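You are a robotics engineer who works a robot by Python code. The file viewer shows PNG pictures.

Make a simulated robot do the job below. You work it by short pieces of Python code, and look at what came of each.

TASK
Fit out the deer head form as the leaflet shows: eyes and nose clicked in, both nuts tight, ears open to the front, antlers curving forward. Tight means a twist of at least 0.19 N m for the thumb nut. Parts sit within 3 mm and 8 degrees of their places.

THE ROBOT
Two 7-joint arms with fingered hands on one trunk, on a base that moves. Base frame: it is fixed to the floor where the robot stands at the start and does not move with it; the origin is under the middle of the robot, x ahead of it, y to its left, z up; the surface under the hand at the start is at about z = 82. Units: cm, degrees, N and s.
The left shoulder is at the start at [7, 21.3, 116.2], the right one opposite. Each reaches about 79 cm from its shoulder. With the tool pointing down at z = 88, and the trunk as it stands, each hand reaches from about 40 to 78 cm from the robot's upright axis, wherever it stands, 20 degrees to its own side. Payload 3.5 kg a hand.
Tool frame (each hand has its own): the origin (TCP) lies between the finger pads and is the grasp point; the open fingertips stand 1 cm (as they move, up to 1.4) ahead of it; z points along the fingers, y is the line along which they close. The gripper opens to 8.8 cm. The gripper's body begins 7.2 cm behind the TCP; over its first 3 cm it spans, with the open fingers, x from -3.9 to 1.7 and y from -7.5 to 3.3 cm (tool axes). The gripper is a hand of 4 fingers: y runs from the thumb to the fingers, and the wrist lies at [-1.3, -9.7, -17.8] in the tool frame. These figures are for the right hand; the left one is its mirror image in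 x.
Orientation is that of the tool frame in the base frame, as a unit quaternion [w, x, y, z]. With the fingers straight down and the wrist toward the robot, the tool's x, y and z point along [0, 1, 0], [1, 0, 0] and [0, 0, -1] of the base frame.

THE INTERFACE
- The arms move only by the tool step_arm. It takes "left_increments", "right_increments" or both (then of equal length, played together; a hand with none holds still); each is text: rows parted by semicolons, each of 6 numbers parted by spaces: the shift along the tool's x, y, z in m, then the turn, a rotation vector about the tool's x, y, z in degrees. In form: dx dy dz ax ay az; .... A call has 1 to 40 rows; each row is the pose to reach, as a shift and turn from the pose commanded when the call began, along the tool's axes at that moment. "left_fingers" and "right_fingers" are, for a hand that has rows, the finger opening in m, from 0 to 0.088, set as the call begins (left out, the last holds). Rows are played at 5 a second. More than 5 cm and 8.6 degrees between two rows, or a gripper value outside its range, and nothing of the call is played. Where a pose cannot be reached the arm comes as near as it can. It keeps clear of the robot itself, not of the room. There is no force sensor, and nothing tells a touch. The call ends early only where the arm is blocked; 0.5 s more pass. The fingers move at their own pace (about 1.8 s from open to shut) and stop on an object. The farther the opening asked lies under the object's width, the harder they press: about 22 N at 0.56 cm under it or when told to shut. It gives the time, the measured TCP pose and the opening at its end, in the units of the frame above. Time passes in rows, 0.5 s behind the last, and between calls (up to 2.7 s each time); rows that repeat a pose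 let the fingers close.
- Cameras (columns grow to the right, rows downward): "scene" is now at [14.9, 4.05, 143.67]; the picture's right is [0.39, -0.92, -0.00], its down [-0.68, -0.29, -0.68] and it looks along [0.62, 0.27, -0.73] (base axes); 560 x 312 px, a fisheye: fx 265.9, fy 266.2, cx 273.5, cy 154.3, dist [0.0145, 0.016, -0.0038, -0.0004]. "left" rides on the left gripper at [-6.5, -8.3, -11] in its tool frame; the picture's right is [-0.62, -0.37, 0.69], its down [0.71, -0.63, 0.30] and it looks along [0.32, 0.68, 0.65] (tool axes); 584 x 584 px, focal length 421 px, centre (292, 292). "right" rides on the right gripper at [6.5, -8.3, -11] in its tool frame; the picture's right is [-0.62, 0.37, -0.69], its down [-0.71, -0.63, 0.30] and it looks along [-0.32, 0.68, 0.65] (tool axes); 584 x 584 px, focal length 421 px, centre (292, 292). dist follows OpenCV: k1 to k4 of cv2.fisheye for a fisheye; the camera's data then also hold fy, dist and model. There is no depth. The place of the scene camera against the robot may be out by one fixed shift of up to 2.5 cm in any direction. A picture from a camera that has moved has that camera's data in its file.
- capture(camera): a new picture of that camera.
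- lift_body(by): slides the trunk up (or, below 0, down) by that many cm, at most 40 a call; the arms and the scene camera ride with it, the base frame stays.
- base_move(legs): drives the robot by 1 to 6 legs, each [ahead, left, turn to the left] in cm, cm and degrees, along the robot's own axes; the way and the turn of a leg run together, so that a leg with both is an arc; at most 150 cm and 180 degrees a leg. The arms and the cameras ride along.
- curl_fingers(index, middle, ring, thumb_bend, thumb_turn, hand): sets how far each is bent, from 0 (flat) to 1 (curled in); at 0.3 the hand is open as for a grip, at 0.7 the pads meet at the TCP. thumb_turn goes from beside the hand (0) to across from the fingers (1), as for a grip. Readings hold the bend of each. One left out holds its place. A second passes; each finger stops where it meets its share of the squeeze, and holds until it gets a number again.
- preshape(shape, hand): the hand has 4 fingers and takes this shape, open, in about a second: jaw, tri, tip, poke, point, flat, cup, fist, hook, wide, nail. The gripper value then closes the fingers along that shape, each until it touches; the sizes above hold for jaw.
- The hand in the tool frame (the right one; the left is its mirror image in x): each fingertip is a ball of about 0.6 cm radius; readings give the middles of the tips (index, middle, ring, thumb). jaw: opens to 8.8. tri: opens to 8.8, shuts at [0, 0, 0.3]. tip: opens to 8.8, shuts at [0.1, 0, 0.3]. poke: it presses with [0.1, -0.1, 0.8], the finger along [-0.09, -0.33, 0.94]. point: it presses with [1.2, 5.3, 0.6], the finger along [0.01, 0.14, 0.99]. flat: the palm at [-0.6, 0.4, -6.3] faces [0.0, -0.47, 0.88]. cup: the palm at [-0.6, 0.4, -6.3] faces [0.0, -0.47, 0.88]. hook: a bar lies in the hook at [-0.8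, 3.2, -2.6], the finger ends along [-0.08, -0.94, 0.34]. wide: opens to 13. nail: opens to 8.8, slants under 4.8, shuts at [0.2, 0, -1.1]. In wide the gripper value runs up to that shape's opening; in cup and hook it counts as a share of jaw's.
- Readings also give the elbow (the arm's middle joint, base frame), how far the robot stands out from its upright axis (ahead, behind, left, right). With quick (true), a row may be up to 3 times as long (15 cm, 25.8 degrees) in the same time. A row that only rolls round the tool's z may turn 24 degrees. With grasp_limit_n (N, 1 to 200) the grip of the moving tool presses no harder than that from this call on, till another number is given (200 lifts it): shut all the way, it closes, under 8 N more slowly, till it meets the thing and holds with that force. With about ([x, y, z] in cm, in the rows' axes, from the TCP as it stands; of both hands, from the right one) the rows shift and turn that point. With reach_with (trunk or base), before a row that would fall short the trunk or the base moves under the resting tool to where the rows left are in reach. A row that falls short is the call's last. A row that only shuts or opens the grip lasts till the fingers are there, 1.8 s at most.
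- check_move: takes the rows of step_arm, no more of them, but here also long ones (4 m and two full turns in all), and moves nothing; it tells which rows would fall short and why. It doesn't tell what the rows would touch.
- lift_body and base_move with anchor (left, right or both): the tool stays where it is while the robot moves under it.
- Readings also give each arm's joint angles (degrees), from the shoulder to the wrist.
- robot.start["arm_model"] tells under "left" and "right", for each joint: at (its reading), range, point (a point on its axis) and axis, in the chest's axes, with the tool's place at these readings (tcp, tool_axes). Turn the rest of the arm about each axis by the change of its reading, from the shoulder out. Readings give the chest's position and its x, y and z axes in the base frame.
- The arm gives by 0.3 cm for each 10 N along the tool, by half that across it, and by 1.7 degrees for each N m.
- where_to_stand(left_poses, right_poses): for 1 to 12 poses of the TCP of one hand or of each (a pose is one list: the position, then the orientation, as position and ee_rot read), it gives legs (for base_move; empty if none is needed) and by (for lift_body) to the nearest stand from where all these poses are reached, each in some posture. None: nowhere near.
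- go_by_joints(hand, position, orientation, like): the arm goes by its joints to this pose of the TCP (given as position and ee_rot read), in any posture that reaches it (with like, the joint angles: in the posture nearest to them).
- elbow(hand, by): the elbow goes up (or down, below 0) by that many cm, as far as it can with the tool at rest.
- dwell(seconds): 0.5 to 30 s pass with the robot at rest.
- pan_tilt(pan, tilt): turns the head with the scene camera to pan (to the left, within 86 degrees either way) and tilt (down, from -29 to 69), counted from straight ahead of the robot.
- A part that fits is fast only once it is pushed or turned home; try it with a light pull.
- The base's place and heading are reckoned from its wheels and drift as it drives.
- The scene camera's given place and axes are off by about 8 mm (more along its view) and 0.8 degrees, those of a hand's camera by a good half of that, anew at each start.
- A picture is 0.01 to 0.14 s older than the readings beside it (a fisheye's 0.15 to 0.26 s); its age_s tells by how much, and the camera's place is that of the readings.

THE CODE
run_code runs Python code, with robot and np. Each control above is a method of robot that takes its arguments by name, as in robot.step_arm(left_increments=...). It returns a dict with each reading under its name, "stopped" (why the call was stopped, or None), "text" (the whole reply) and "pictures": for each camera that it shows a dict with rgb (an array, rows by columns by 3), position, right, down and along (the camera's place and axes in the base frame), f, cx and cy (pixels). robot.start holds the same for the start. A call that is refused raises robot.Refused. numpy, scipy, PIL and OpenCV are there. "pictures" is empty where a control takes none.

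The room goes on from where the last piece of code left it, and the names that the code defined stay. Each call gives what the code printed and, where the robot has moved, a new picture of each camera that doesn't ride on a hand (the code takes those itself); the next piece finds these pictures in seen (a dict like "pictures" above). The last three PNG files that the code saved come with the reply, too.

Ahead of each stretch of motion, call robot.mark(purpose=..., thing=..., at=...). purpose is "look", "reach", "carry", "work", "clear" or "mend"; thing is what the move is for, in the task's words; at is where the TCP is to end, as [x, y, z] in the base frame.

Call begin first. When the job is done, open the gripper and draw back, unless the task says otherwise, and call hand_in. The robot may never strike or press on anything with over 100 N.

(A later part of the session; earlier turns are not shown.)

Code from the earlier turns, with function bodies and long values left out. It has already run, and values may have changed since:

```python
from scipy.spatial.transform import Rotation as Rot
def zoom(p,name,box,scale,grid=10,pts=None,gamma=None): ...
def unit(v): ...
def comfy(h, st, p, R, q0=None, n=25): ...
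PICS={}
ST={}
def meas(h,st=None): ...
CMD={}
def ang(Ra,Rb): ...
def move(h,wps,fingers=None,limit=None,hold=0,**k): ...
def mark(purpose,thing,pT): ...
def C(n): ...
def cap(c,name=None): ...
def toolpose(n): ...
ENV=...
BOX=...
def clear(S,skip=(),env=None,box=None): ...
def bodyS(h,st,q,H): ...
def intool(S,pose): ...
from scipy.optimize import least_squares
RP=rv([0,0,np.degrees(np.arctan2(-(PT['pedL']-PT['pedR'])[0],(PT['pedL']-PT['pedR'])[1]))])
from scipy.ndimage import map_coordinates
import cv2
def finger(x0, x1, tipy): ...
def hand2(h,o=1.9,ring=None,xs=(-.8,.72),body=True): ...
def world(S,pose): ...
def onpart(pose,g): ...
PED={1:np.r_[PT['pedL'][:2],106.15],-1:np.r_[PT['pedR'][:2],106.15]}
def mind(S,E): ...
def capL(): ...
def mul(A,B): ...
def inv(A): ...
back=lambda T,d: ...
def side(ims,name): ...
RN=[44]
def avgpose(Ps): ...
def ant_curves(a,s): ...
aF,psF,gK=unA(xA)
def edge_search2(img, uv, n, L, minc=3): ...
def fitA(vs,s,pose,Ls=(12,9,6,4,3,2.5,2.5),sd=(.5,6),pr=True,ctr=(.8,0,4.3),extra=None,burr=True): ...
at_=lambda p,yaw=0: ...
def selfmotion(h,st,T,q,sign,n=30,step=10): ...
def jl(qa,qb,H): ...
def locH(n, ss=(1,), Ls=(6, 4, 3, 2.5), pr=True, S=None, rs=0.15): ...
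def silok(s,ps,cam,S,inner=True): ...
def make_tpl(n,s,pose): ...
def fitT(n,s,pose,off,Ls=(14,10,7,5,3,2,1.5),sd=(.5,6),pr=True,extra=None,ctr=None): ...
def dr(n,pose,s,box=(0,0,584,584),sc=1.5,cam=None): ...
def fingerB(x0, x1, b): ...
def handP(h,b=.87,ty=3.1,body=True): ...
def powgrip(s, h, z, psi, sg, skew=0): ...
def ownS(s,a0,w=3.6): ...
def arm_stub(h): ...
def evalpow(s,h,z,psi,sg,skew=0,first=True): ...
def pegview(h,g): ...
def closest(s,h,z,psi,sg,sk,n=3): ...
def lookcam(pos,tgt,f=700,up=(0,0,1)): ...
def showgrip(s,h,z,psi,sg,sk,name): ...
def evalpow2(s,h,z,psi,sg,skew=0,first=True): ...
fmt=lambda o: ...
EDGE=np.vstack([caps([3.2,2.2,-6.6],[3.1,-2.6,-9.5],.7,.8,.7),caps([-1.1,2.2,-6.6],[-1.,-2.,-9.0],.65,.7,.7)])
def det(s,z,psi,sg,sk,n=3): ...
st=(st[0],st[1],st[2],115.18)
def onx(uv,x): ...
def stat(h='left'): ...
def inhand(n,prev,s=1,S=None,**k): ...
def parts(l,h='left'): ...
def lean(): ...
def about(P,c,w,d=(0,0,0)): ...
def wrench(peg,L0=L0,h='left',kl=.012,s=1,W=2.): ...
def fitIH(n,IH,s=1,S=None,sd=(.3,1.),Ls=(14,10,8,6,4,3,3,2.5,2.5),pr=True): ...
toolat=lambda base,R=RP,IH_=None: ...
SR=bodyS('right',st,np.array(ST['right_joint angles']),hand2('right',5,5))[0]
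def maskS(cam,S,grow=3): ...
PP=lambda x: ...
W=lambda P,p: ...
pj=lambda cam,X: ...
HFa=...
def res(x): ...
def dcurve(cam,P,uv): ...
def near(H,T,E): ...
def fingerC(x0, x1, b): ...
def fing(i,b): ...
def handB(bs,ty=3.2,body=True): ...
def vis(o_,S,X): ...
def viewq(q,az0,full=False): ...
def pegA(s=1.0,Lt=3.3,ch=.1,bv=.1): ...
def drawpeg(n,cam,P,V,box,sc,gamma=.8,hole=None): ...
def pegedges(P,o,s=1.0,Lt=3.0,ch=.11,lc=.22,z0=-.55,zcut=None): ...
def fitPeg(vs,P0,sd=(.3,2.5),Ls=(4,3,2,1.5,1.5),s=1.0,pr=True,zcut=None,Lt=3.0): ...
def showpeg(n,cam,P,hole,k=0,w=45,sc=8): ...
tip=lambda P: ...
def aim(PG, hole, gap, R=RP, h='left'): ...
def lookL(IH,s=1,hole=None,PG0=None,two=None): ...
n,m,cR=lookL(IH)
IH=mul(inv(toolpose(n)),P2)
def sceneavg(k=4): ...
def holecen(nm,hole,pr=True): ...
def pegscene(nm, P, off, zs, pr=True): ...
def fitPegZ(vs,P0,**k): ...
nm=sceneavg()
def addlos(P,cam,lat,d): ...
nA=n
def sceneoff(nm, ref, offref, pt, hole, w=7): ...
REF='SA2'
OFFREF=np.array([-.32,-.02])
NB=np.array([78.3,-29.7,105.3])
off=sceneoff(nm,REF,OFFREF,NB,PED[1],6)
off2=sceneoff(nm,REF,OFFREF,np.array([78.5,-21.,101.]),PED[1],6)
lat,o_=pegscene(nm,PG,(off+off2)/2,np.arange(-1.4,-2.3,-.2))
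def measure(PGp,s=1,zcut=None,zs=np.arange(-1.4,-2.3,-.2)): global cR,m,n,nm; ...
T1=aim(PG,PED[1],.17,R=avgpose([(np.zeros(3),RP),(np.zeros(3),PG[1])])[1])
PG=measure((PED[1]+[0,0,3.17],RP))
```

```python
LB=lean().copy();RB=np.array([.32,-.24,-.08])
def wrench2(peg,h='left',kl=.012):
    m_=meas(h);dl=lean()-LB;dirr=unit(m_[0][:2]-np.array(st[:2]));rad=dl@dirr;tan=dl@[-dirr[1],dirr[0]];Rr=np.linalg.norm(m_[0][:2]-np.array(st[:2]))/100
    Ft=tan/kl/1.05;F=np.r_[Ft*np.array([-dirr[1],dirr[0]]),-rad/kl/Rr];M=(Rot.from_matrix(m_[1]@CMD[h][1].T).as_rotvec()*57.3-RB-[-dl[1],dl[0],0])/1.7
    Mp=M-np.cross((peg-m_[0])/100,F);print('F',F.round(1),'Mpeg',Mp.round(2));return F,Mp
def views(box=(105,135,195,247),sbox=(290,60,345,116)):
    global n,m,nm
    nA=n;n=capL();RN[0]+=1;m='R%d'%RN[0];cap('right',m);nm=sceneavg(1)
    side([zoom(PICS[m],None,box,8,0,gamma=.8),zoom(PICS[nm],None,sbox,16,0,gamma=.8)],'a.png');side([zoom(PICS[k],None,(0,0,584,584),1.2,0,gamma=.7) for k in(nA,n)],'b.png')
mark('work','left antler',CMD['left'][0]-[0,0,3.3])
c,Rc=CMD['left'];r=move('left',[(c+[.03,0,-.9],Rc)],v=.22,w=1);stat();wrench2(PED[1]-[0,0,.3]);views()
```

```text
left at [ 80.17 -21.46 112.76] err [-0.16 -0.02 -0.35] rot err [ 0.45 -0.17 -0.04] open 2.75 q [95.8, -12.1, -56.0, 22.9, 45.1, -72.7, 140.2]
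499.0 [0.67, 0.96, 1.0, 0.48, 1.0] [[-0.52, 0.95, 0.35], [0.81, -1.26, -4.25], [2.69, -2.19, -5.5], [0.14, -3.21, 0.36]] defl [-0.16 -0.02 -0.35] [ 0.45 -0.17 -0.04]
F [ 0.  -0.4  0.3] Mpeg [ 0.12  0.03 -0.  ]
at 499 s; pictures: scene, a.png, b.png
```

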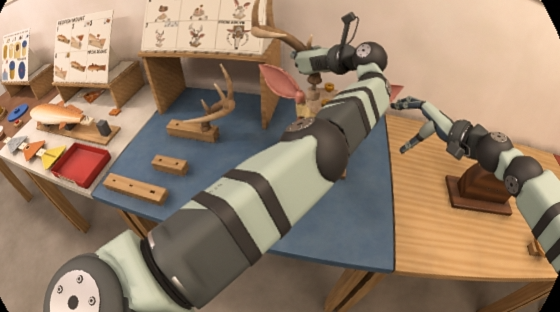

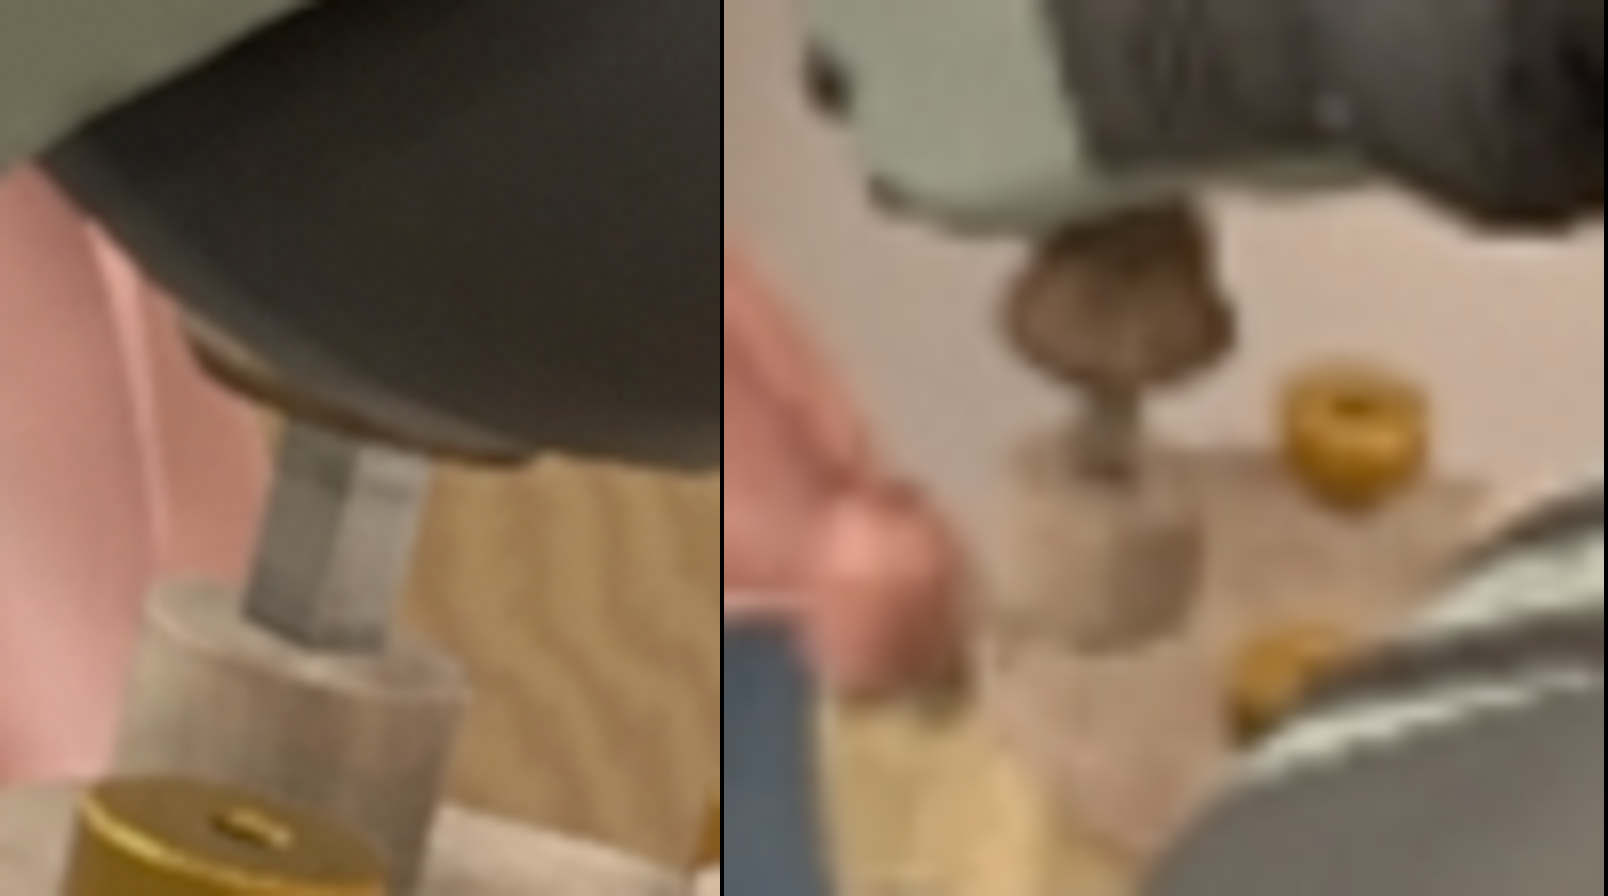

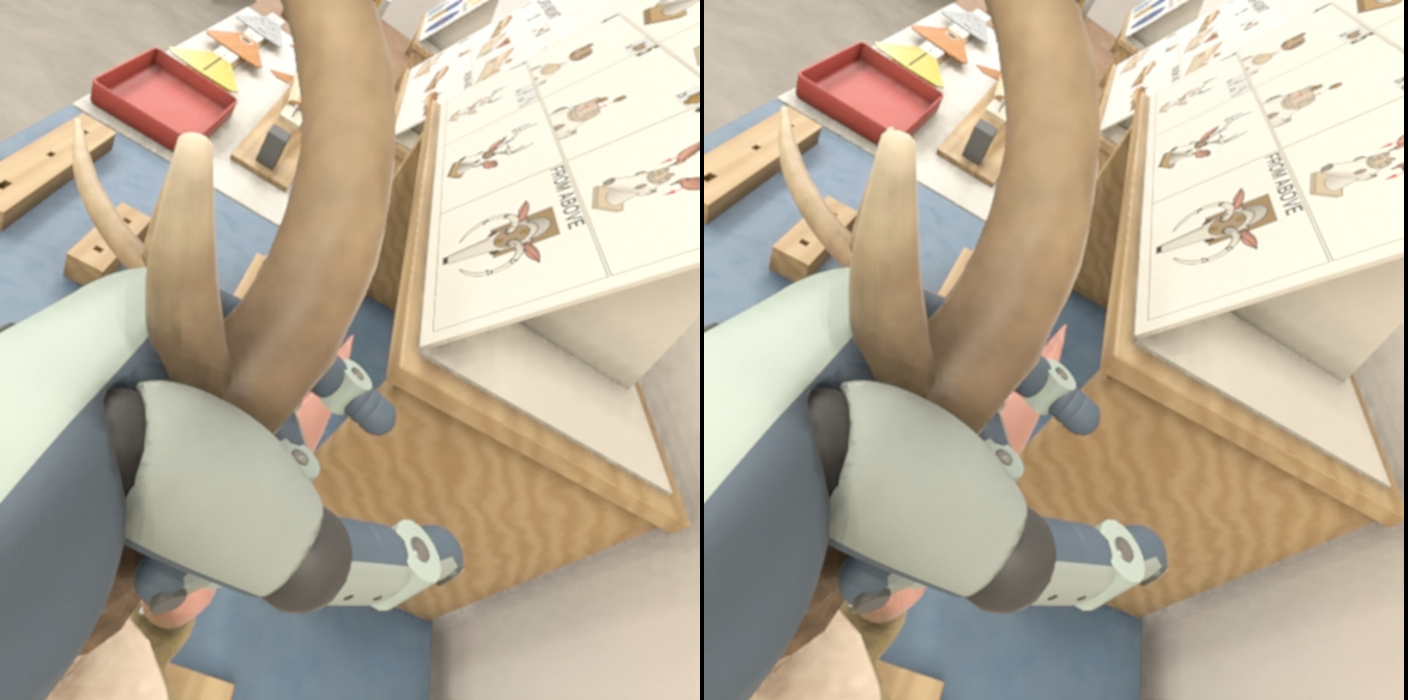

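```python
c,Rc=CMD['left'];r=move('left',[(c+[.02,0,-1.5],Rc)],v=.4,w=1);stat();wrench2(PED[1]-[0,0,1.1]);views()
```

```text
left at [ 80.18 -21.35 111.65] err [-0.17  0.1   0.04] rot err [ 0.38 -0.28 -0.13] open 2.75 q [94.5, -12.1, -55.3, 22.9, 45.8, -71.8, 140.9]
500.4 [0.67, 0.96, 1.0, 0.48, 1.0] [[-0.52, 0.95, 0.35], [0.81, -1.26, -4.25], [2.69, -2.19, -5.5], [0.14, -3.21, 0.36]] defl [-0.17  0.1   0.04] [ 0.38 -0.28 -0.13]
F [ 0.  -0.4  0.3] Mpeg [ 0.07 -0.03 -0.05]
at 500 s; pictures: scene, a.png, b.png
```

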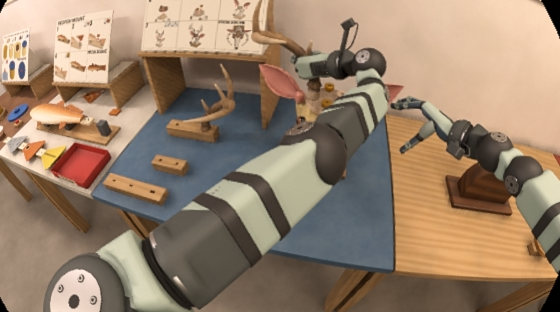

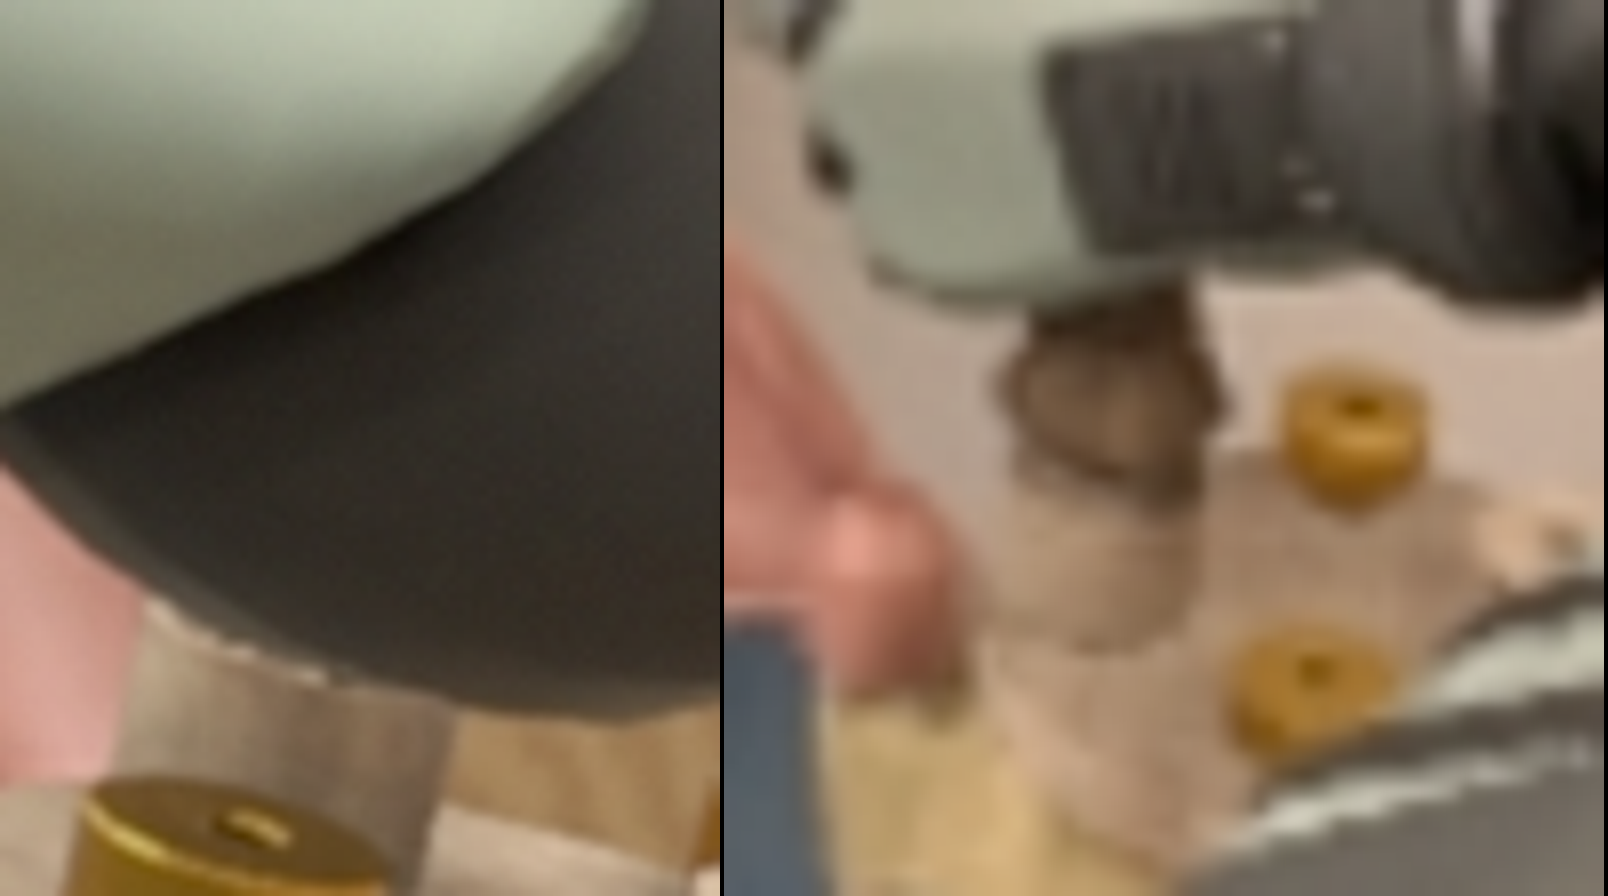

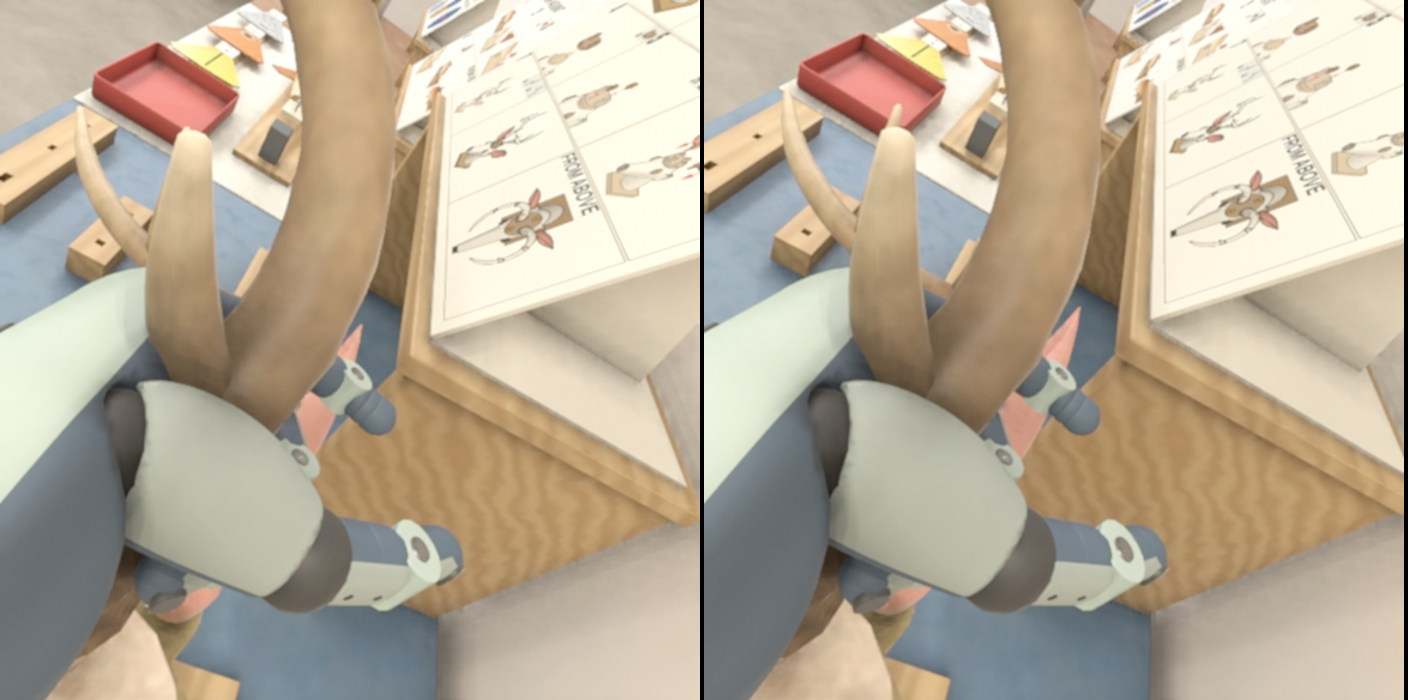

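```python
c,Rc=CMD['left'];z0=meas('left')[0][2];r=move('left',[(c+[0,0,-1.15],Rc)],v=.3,w=1);stat();wrench2(PED[1]-[0,0,1.5]);views();print(meas('left')[0][2]-z0)
```

```text
left at [ 80.24 -21.4  110.52] err [-0.1   0.05  0.06] rot err [ 0.26  0.23 -0.07] open 2.49 q [93.4, -11.9, -55.2, 22.6, 45.3, -71.8, 141.9]
502.1 [0.7, 0.96, 1.0, 0.48, 1.0] [[-0.49, 0.68, 0.19], [0.81, -1.26, -4.25], [2.69, -2.19, -5.5], [0.14, -3.21, 0.36]] defl [-0.1   0.05  0.06] [ 0.26  0.23 -0.07]
F [-0.   0.1  5.4] Mpeg [ 0.21 -0.01  0.01]
-1.1300000000000097
at 502 s; pictures: scene, a.png, b.png
```

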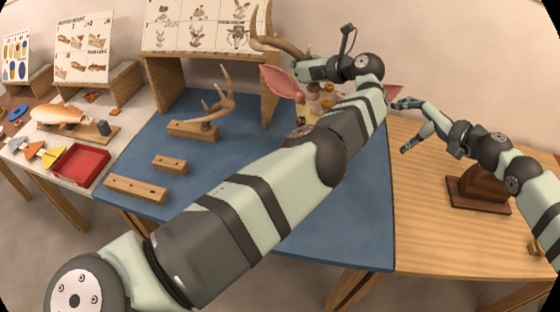

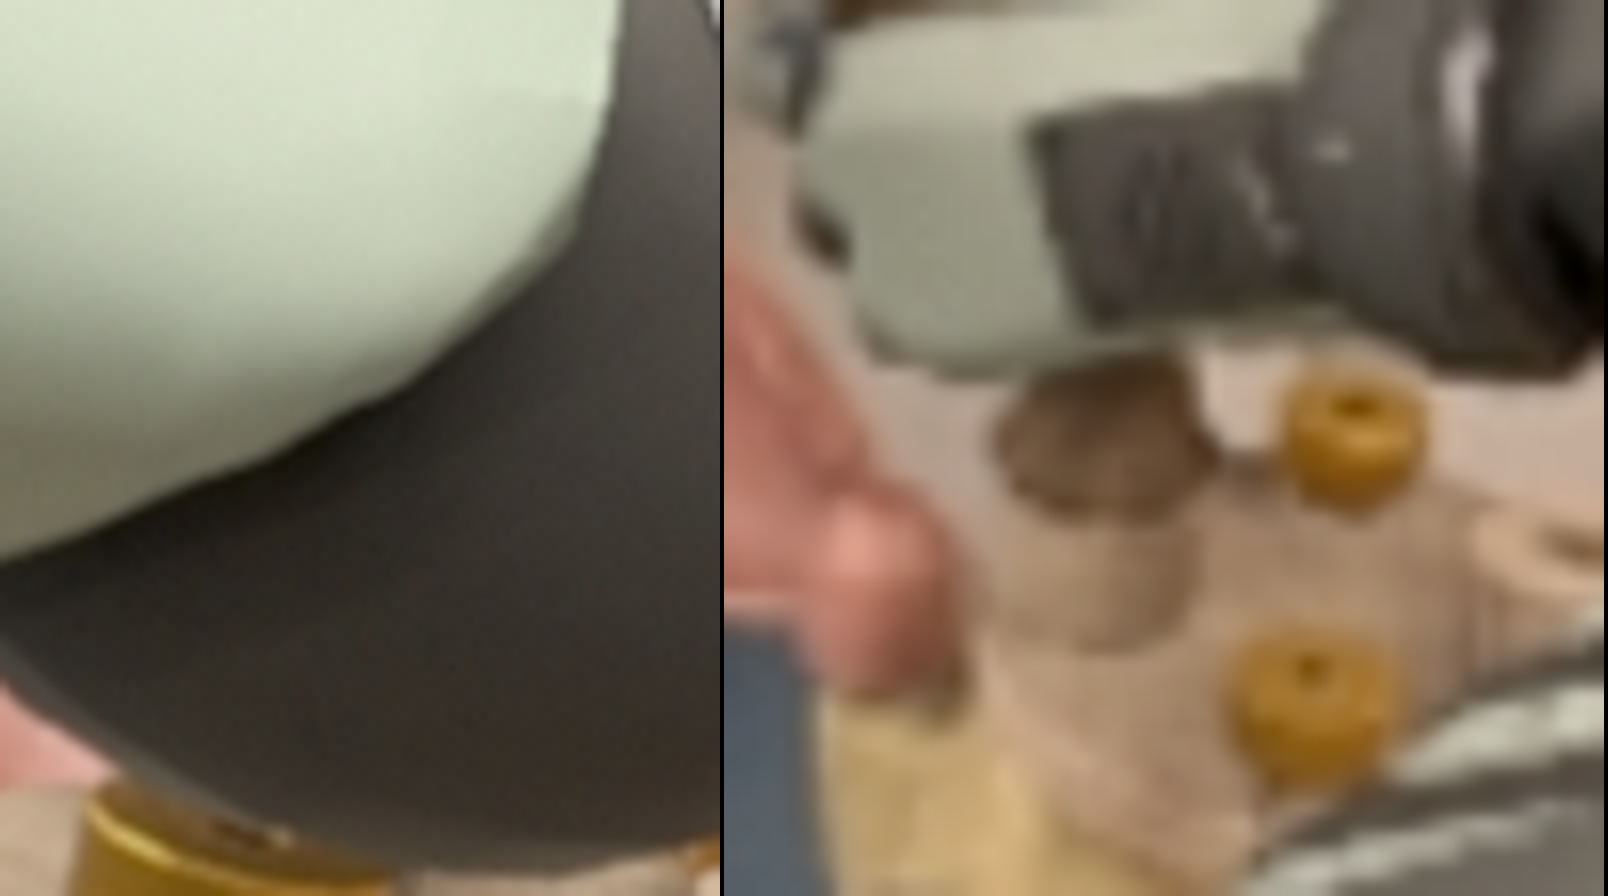

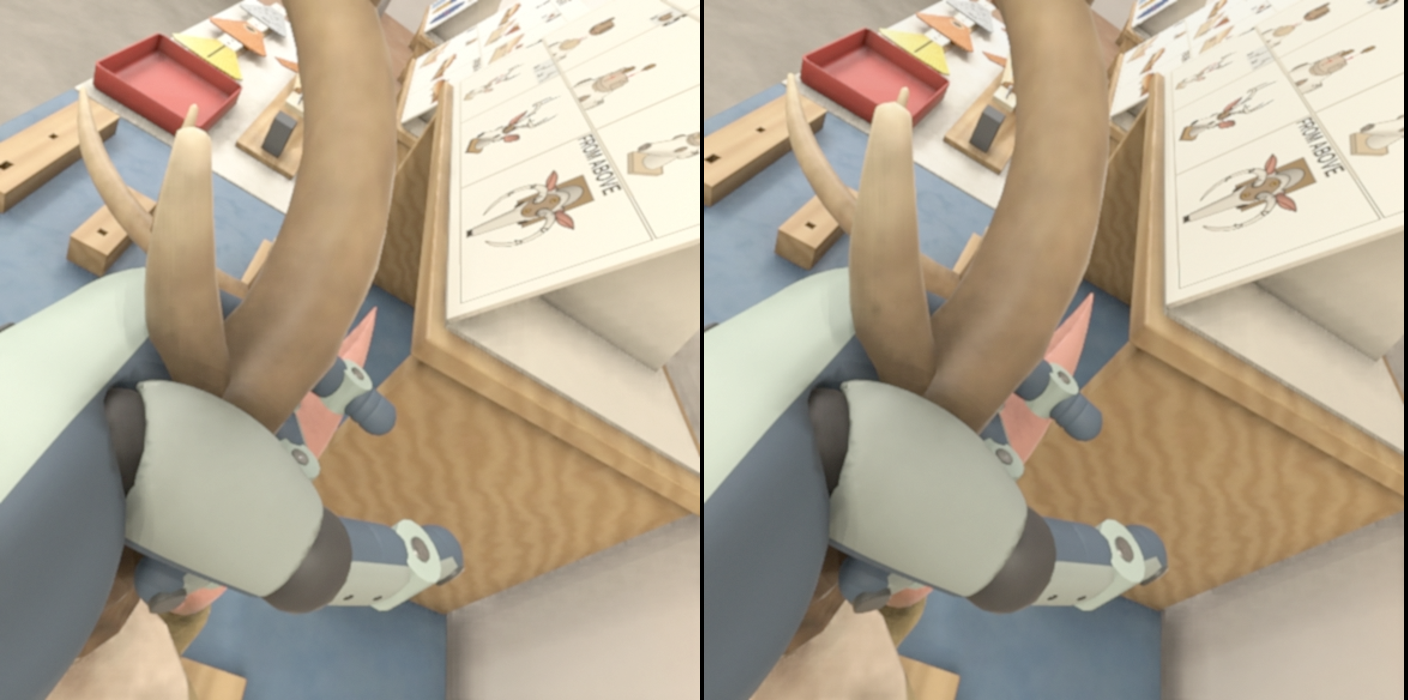

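```python
P2=fitA([(n,C(n),world(HFa,toolpose(n)))],1,mul(toolpose(n),IH),Ls=(14,10,8,6,4,3,3,2.5,2.5),sd=(.3,2));print(P2[0]-PED[1],Rot.from_matrix(P2[1]@RP.T).as_rotvec()*57.3)
IH=mul(inv(toolpose(n)),P2)
# the hand's true pose, from the seated antler
TT=mul((PED[1],P2[1]),inv(IH));print('arm offset',toolpose(n)[0]-TT[0])
AL=np.vstack([[[0,0,.55,1.75]]]+[c[::2] for c in ant_curves(aF,1)]);ENV['antL']=world(AL,(PED[1],P2[1]));PL_=(PED[1].copy(),P2[1])
for i in range(3): print(i,[(b,near(fing(i,b),TT,ENV['earL'])[0]) for b in(.87,.78,.7,.62,.55,.47)])
Hrel=handB([.5,.53,.58])
for ya in(0,-2,-4):
  print(ya,[(d,near(Hrel,about(back(TT,d),PED[1]+[1,1.3,4.6],[0,0,ya*d]),ENV['antL'])[:2],near(Hrel,about(back(TT,d),PED[1]+[1,1.3,4.6],[0,0,ya*d]),ENV['earL'])[0]) for d in(0,1,2,3,4,5,6,7)])
```

```text
[139] med px [0.76] d [ 0.01  0.01  0.25 -1.44 -3.39 -3.87] sd [0.02 0.04 0.02 0.21 0.23 0.17]
[0.46 0.16 0.08] [-0.62 -0.99  1.72]
arm offset [0.46 0.16 0.08]
0 [(0.87, 3.53), (0.78, 3.26), (0.7, 2.63), (0.62, 2.32), (0.55, 1.91), (0.47, 1.43)]
1 [(0.87, 2.75), (0.78, 2.45), (0.7, 1.79), (0.62, 1.43), (0.55, 1.05), (0.47, 0.42)]
2 [(0.87, 2.21), (0.78, 1.82), (0.7, 1.06), (0.62, 0.64), (0.55, 0.21), (0.47, -0.36)]
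0 [(0, (-0.89, [-0.2, -2.4, -5.7, 1.6]), 0.42), (1, (-0.49, [-0.2, -2.4, -5.7, 1.6]), 0.9), (2, (0.14, [-0.2, -2.4, -5.7, 1.6]), 1.66), (3, (0.69, [-0.2, -2.4, -5.7, 1.6]), 2.5), (4, (1.09, [0.0, -3.5, -0.8, 0.8]), 3.38), (5, (0.92, [0.0, -3.2, 0.3, 0.6]), 4.19), (6, (0.79, [2.3, 1.9, 0.3, 0.6]), 5.05), (7, (0.99, [2.3, 1.9, 0.3, 0.6]), 5.95)]
-2 [(0, (-0.89, [-0.2, -2.4, -5.7, 1.6]), 0.42), (1, (-0.49, [-0.2, -2.4, -5.7, 1.6]), 0.93), (2, (0.06, [-0.2, -2.4, -5.7, 1.6]), 1.63), (3, (0.54, [-0.2, -2.4, -5.7, 1.6]), 2.38), (4, (0.99, [-0.5, 3.0, -0.4, 0.7]), 3.15), (5, (0.81, [-0.5, 2.8, 0.2, 0.6]), 3.92), (6, (0.82, [-0.5, 2.8, 0.2, 0.6]), 4.67), (7, (1.11, [2.3, 1.9, 0.3, 0.6]), 5.45)]
-4 [(0, (-0.89, [-0.2, -2.4, -5.7, 1.6]), 0.42), (1, (-0.5, [-0.2, -2.4, -5.7, 1.6]), 0.98), (2, (-0.01, [-0.2, -2.4, -5.7, 1.6]), 1.64), (3, (0.39, [-0.2, -2.4, -5.7, 1.6]), 2.3), (4, (0.89, [-0.2, -2.4, -5.7, 1.6]), 2.98), (5, (0.71, [-0.5, 2.8, 0.2, 0.6]), 3.67), (6, (0.58, [-0.5, 2.8, 0.2, 0.6]), 4.31), (7, (0.74, [-0.5, 2.8, 0.2, 0.6]), 4.93)]
at 502 s; pictures: none, as the robot has not moved
```

```python
def det2(s,z,psi,sg,sk):
    p,R,a0=powgrip(s,'left',z,psi,sg,sk);Cs=ant_curves(aF,s);g=(p,R);Ho_=handB([.47]*3);Hc_=handB([.85]*3);out={}
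    out['burr']=near(np.vstack([Ho_,Hc_,handB([.7]*3)]),g,np.array([[0,0,.55,1.75]]))[:2]
    nf=len(Ho_)-len(hand2('left',3.2,3.2))-len(EDGE)+sum(len(finger(*a)) for a in((-.85,-.8,3.2),(.85,.72,3.2),(2.5,2.33,3.2)));rest=Ho_[nf:];th=(np.abs(rest[:,0]+.15)<.17)&(rest[:,1]<-1.9)&(rest[:,2]>-7.4)
    out['brow-thumb']=near(rest[th],g,Cs[1])[0];out['brow-palm']=near(rest[~th],g,Cs[1])[:2];out['brow-fing']=near(np.vstack([fing(i,b) for i in range(3) for b in(.7,.8,.87,.96)]),g,Cs[1])[:2]
    Bt=intool(world(Cs[0][:70],(np.zeros(3),np.eye(3))),g);out['beam yz']=[[round(float(np.interp(x,Bt[:,0],Bt[:,k])),2) for k in(1,2)] for x in(-.85,.85,2.5)]
    T=onpart(psF[s],g);c=clear(world(np.vstack([Ho_,Hc_]),T),env={'x':ENV['top']},box={'b':([73.6,3.7,81.9],[78.2,22.0,85.85]),'e':BOX['earblk'],'t':BOX['table']});out['hold']=fmt(c)
    T=onpart((PED[s],RP),g);c=clear(world(np.vstack([Ho_,Hc_]),T),skip=('antR',));out['form']={k:round(float(v),1) for k,v in c.items() if v<4}
    return out
for z in(4.8,5.2):
  for psi in(-20,-10,0,10):
    for sk in(-8,0): print(z,psi,sk,det2(-1,z,psi,-1,sk))
# the left antler's settled place in the hand, for comparison
Hh=handB([.67,.96,1.]);print(near(Hh[(Hh[:,2]<-6)&(Hh[:,1]>-1)],inv(IH),ant_curves(aF,1)[1]))
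```

```text
4.8 -20 -8 {'burr': (0.51, [-0.8, 2.0, -5.2, 0.8]), 'brow-thumb': 1.17, 'brow-palm': (0.47, [2.4, 0.6, -7.5, 1.2]), 'brow-fing': (0.24, [2.3, -1.5, -4.2, 0.6]), 'beam yz': [[0.22, -4.98], [0.29, -4.83], [0.64, -4.76]], 'hold': {'x': 29.2, 'b': 1.3, 'e': 3.4, 't': 4.3}, 'form': {'plate': 1.9, 'top': 1.8, 'earR': 2.3, 'antL': 3.5}}
4.8 -20 0 {'burr': (0.29, [-0.8, 2.0, -5.2, 0.8]), 'brow-thumb': 0.98, 'brow-palm': (0.45, [2.4, 0.6, -7.5, 1.2]), 'brow-fing': (0.12, [2.3, -1.5, -4.2, 0.6]), 'beam yz': [[0.42, -4.87], [0.29, -4.83], [0.43, -4.87]], 'hold': {'x': 29.2, 'b': 1.1, 'e': 4.3, 't': 4.7}, 'form': {'plate': 1.7, 'top': 1.6, 'earR': 2.4, 'antL': 3.7}}
4.8 -10 -8 {'burr': (0.52, [-0.8, 2.0, -5.2, 0.8]), 'brow-thumb': 1.18, 'brow-palm': (0.26, [2.4, 0.6, -7.5, 1.2]), 'brow-fing': (0.24, [2.5, 1.8, -4.7, 0.8]), 'beam yz': [[0.22, -4.97], [0.29, -4.84], [0.64, -4.75]], 'hold': {'x': 29.2, 'b': 1.2, 'e': 4.6, 't': 4.9}, 'form': {'plate': 1.9, 'top': 1.9, 'earR': 1.9, 'antL': 3.6}}
4.8 -10 0 {'burr': (0.3, [-0.8, 2.0, -5.2, 0.8]), 'brow-thumb': 0.98, 'brow-palm': (0.23, [2.4, 0.6, -7.5, 1.2]), 'brow-fing': (0.21, [2.3, -1.5, -4.2, 0.6]), 'beam yz': [[0.43, -4.86], [0.29, -4.84], [0.43, -4.86]], 'hold': {'x': 29.2, 'b': 0.8, 'e': 5.6, 't': 4.5}, 'form': {'plate': 1.8, 'top': 1.7, 'earR': 2.0, 'antL': 3.9}}
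4.8 0 -8 {'burr': (0.54, [-0.8, 2.0, -5.2, 0.8]), 'brow-thumb': 1.19, 'brow-palm': (0.04, [2.4, 0.6, -7.5, 1.2]), 'brow-fing': (0.21, [2.5, 1.8, -4.7, 0.8]), 'beam yz': [[0.22, -4.96], [0.29, -4.85], [0.65, -4.73]], 'hold': {'x': 29.3, 'b': 1.0, 'e': 5.9, 't': 4.8}, 'form': {'plate': 2.0, 'top': 1.9, 'earR': 1.7, 'antL': 3.7}}
4.8 0 0 {'burr': (0.31, [-0.8, 2.0, -4.7, 0.8]), 'brow-thumb': 1.0, 'brow-palm': (0.01, [2.4, 0.6, -7.5, 1.2]), 'brow-fing': (0.31, [2.3, -1.5, -4.2, 0.6]), 'beam yz': [[0.43, -4.85], [0.29, -4.85], [0.43, -4.85]], 'hold': {'x': 29.3, 'b': 0.6, 'e': 6.9, 't': 4.4}, 'form': {'plate': 1.8, 'top': 1.7, 'earR': 1.8, 'antL': 3.9}}
4.8 10 -8 {'burr': (0.57, [-0.8, 2.0, -4.7, 0.8]), 'brow-thumb': 1.22, 'brow-palm': (-0.18, [2.4, 0.6, -7.5, 1.2]), 'brow-fing': (0.16, [2.5, 1.8, -4.7, 0.8]), 'beam yz': [[0.22, -4.94], [0.29, -4.86], [0.64, -4.72]], 'hold': {'x': 29.4, 'b': 0.9, 'e': 7.3, 't': 4.6}, 'form': {'plate': 2.0, 'top': 1.9, 'earR': 1.3, 'antL': 3.0}}
4.8 10 0 {'burr': (0.32, [-0.8, 2.0, -4.7, 0.8]), 'brow-thumb': 1.03, 'brow-palm': (-0.23, [2.4, 0.6, -7.5, 1.2]), 'brow-fing': (0.38, [2.5, 1.8, -4.7, 0.8]), 'beam yz': [[0.42, -4.83], [0.29, -4.86], [0.43, -4.83]], 'hold': {'x': 29.4, 'b': 0.5, 'e': 8.3, 't': 4.1}, 'form': {'plate': 1.8, 'top': 1.7, 'earR': 1.3, 'antL': 3.2}}
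5.2 -20 -8 {'burr': (0.89, [-0.8, 2.1, -5.8, 0.8]), 'brow-thumb': 0.72, 'brow-palm': (0.48, [2.4, 0.6, -7.5, 1.2]), 'brow-fing': (0.17, [2.3, -1.5, -4.2, 0.6]), 'beam yz': [[0.21, -4.98], [0.3, -4.83], [0.63, -4.76]], 'hold': {'x': 28.8, 'b': 1.7, 'e': 4.0, 't': 5.1}, 'form': {'plate': 2.3, 'top': 2.2, 'earR': 2.5}}
5.2 -20 0 {'burr': (0.69, [-0.8, 2.0, -5.2, 0.8]), 'brow-thumb': 0.53, 'brow-palm': (0.5, [2.4, 0.6, -7.5, 1.2]), 'brow-fing': (0.15, [2.3, -1.5, -4.2, 0.6]), 'beam yz': [[0.41, -4.87], [0.3, -4.83], [0.42, -4.87]], 'hold': {'x': 28.8, 'b': 1.4, 'e': 5.0, 't': 5.1}, 'form': {'plate': 2.1, 'top': 2.0, 'earR': 2.5}}
5.2 -10 -8 {'burr': (0.91, [-0.8, 2.0, -5.2, 0.8]), 'brow-thumb': 0.72, 'brow-palm': (0.23, [2.4, 0.6, -7.5, 1.2]), 'brow-fing': (0.28, [2.3, -1.5, -4.2, 0.6]), 'beam yz': [[0.21, -4.97], [0.3, -4.84], [0.63, -4.75]], 'hold': {'x': 28.8, 'b': 1.5, 'e': 5.2, 't': 5.2}, 'form': {'plate': 2.4, 'top': 2.3, 'earR': 2.1}}
5.2 -10 0 {'burr': (0.7, [-0.8, 2.0, -5.2, 0.8]), 'brow-thumb': 0.56, 'brow-palm': (0.24, [2.4, -0.1, -8.0, 1.2]), 'brow-fing': (0.24, [2.3, -1.5, -4.2, 0.6]), 'beam yz': [[0.42, -4.86], [0.29, -4.84], [0.42, -4.86]], 'hold': {'x': 28.8, 'b': 1.2, 'e': 6.3, 't': 4.9}, 'form': {'plate': 2.2, 'top': 2.1, 'earR': 2.1}}
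5.2 0 -8 {'burr': (0.93, [-0.8, 2.0, -5.2, 0.8]), 'brow-thumb': 0.74, 'brow-palm': (-0.04, [2.4, 0.6, -7.5, 1.2]), 'brow-fing': (0.38, [2.3, -1.5, -4.2, 0.6]), 'beam yz': [[0.21, -4.96], [0.3, -4.85], [0.63, -4.74]], 'hold': {'x': 28.9, 'b': 1.3, 'e': 6.5, 't': 5.1}, 'form': {'plate': 2.4, 'top': 2.3, 'earR': 1.9}}
5.2 0 0 {'burr': (0.72, [-0.8, 2.0, -4.7, 0.8]), 'brow-thumb': 0.58, 'brow-palm': (-0.07, [2.4, -0.1, -8.0, 1.2]), 'brow-fing': (0.34, [2.3, -1.5, -4.2, 0.6]), 'beam yz': [[0.42, -4.85], [0.29, -4.85], [0.42, -4.85]], 'hold': {'x': 28.9, 'b': 0.9, 'e': 7.6, 't': 4.7}, 'form': {'plate': 2.2, 'top': 2.1, 'earR': 1.9}}
5.2 10 -8 {'burr': (0.97, [-0.8, 2.0, -4.7, 0.8]), 'brow-thumb': 0.77, 'brow-palm': (-0.33, [2.4, 0.6, -7.5, 1.2]), 'brow-fing': (0.37, [2.5, 1.9, -5.3, 0.8]), 'beam yz': [[0.21, -4.95], [0.3, -4.86], [0.63, -4.72]], 'hold': {'x': 29.0, 'b': 1.2, 'e': 7.9, 't': 4.9}, 'form': {'plate': 2.4, 'top': 2.4, 'earR': 1.5, 'antL': 3.2}}
5.2 10 0 {'burr': (0.73, [-0.8, 2.0, -4.7, 0.8]), 'brow-thumb': 0.61, 'brow-palm': (-0.39, [2.4, -0.1, -8.0, 1.2]), 'brow-fing': (0.45, [2.3, -1.5, -4.2, 0.6]), 'beam yz': [[0.41, -4.84], [0.3, -4.86], [0.42, -4.84]], 'hold': {'x': 29.0, 'b': 0.8, 'e': 9.0, 't': 4.4}, 'form': {'plate': 2.2, 'top': 2.1, 'earR': 1.5, 'antL': 3.2}}
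(-0.32, [-0.5, 0.6, -7.5, 1.2], [0.2, 2.0, 7.3, 0.7])
at 502 s; pictures: none, as the robot has not moved
```

```python
BC=np.array([.8,-.05,-4.95]);gR=powgrip(-1,'left',5.3,-2,-1,0)[:2];print(det2(-1,5.3,-2,-1,0))
TH=onpart(psF[-1],gR);TFm=onpart((PED[-1],RP),gR);print(TH,TFm,ang(TH[1],TT[1]),pegview('left',gR))
Hc_=handB([.9]*3);Ho_=handB([.4]*3,4.)
seeds=([130,25,-10,90,0,-20,-120],[100,40,-40,60,0,40,-100],[60,60,90,50,0,-20,126],[85,35,95,75,15,40,130],[110,60,40,70,30,0,170],[110,40,20,70,30,0,-160])
for nm_,T,H_,sk in(('pre',back(TH,9),Ho_,()),('hold',TH,Hc_,('antR','antblk')),('form',TFm,Hc_,('antR',))):
    for sd in seeds:
        b=comfy('left',st,T[0],T[1],q0=sd,n=3)
        if b:
            S=bodyS('left',st,b[1],H_)[0];c=clear(S[len(H_):]);k=min(c,key=c.get);print(nm_,round(b[0]),b[1].round(),k,round(c[k],1),'elbow',S[-6,:3].round(),'right %.1f'%mind(S,SR),'scene vis',vis(C(nm)['position'],S,np.array([PED[-1]+[0,0,-2.7]])).round(1),'right vis',vis(cR['position'],S,np.array([PED[-1]+[0,0,-2.7]])).round(1))
```

```text
{'burr': (0.87, [-0.8, 2.0, -5.2, 0.8]), 'brow-thumb': 0.18, 'brow-palm': (0.11, [2.4, -0.1, -8.0, 1.2]), 'brow-fing': (0.17, [2.3, -1.5, -4.2, 0.6]), 'beam yz': [[0.01, -4.95], [-0.1, -4.95], [0.02, -4.95]], 'hold': {'x': 28.6, 'b': 0.8, 'e': 7.4, 't': 4.6}, 'form': {'plate': 2.3, 'top': 2.2, 'earR': 1.6}}
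(array([81.61,  6.8 , 89.66]), array([[ 0.24,  0.05,  0.97],
       [-0.57, -0.8 ,  0.18],
       [ 0.78, -0.6 , -0.16]])) (array([ 80.19, -33.78, 109.91]), array([[ 0.25,  0.05,  0.97],
       [-0.58, -0.8 ,  0.19],
       [ 0.78, -0.6 , -0.17]])) 124.31901774555642 (array([309., 105.]), 11.9)
pre 10 [ 124.   53.  -34.   78.  -53.   10. -162.] antR 5.2 elbow [ 40.   2. 122.] right 32.2 scene vis [22.2] right vis [35.6]
pre 2 [  91.   29.  -69.   69.  -82.   51. -129.] antR 5.2 elbow [ 46.  -9. 115.] right 32.2 scene vis [19.1] right vis [32.7]
pre 17 [ 57.  93.  95.  84.   1.  -8. 155.] antR 5.2 elbow [ 30.  12. 115.] right 32.2 scene vis [22.6] right vis [35.6]
pre 18 [ 64.  93.  88.  84.   1.  -8. 154.] antR 5.2 elbow [ 30.  13. 114.] right 32.2 scene vis [22.6] right vis [35.6]
pre 23 [120.  95.  37.  84.   7.  -7. 149.] antR 5.2 elbow [ 29.  13. 113.] right 32.2 scene vis [22.6] right vis [35.6]
pre 11 [ 123.   53.  -34.   78.  -53.   10. -161.] antR 5.2 elbow [ 40.   2. 122.] right 32.2 scene vis [22.2] right vis [35.6]
hold 31 [  90.   56.   -4.   34.  -48.   -5. -141.] antR 6.6 elbow [ 41.   2. 112.] right 32.2 scene vis [22.6] right vis [37.2]
hold 29 [ 82.  38. -66.  31. -52.  44. -90.] antR 3.3 elbow [ 44.  -4. 111.] right 32.2 scene vis [22.4] right vis [37.]
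hold 27 [ 58.  72. 105.  48.  13. -22. 145.] antR 5.2 elbow [ 37.   7. 110.] right 32.2 scene vis [22.6] right vis [37.2]
hold 26 [ 59.  72. 102.  48.  11. -22. 146.] antR 5.2 elbow [ 37.   7. 110.] right 32.2 scene vis [22.6] right vis [37.2]
hold 9 [ 78.  72.  67.  49.  -5. -23. 163.] antR 5.3 elbow [ 38.   6. 112.] right 32.2 scene vis [22.6] right vis [37.2]
hold 24 [  91.   58.    3.   37.  -44.   -9. -148.] antR 6.5 elbow [ 41.   2. 113.] right 32.2 scene vis [22.6] right vis [37.2]
form 33 [ 134.   10.    7.   79.    5.    4. -127.] antL 2.6 elbow [ 39. -19. 134.] right 7.6 scene vis [4.2] right vis [3.9]
form 13 [ 131.  -10.  -25.   78.  -19.    7. -100.] antL 3.4 elbow [ 37. -27. 133.] right 7.6 scene vis [1.] right vis [3.9]
form 10 [ 85.  37. 120.  71.  54.  38. 162.] antL -2.7 elbow [ 46. -10. 115.] right 7.6 scene vis [4.2] right vis [3.9]
form 15 [ 81.  36. 128.  71.  55.  42. 157.] antL -2.2 elbow [ 46. -10. 113.] right 7.6 scene vis [4.2] right vis [3.9]
form 9 [ 85.  37. 120.  71.  54.  38. 163.] antL -2.7 elbow [ 46. -10. 115.] right 7.6 scene vis [4.2] right vis [3.9]
form 30 [ 131.   22.   25.   78.   19.    6. -142.] antL 1.9 elbow [ 41. -14. 132.] right 7.6 scene vis [4.2] right vis [3.9]
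at 502 s; pictures: none, as the robot has not moved
```

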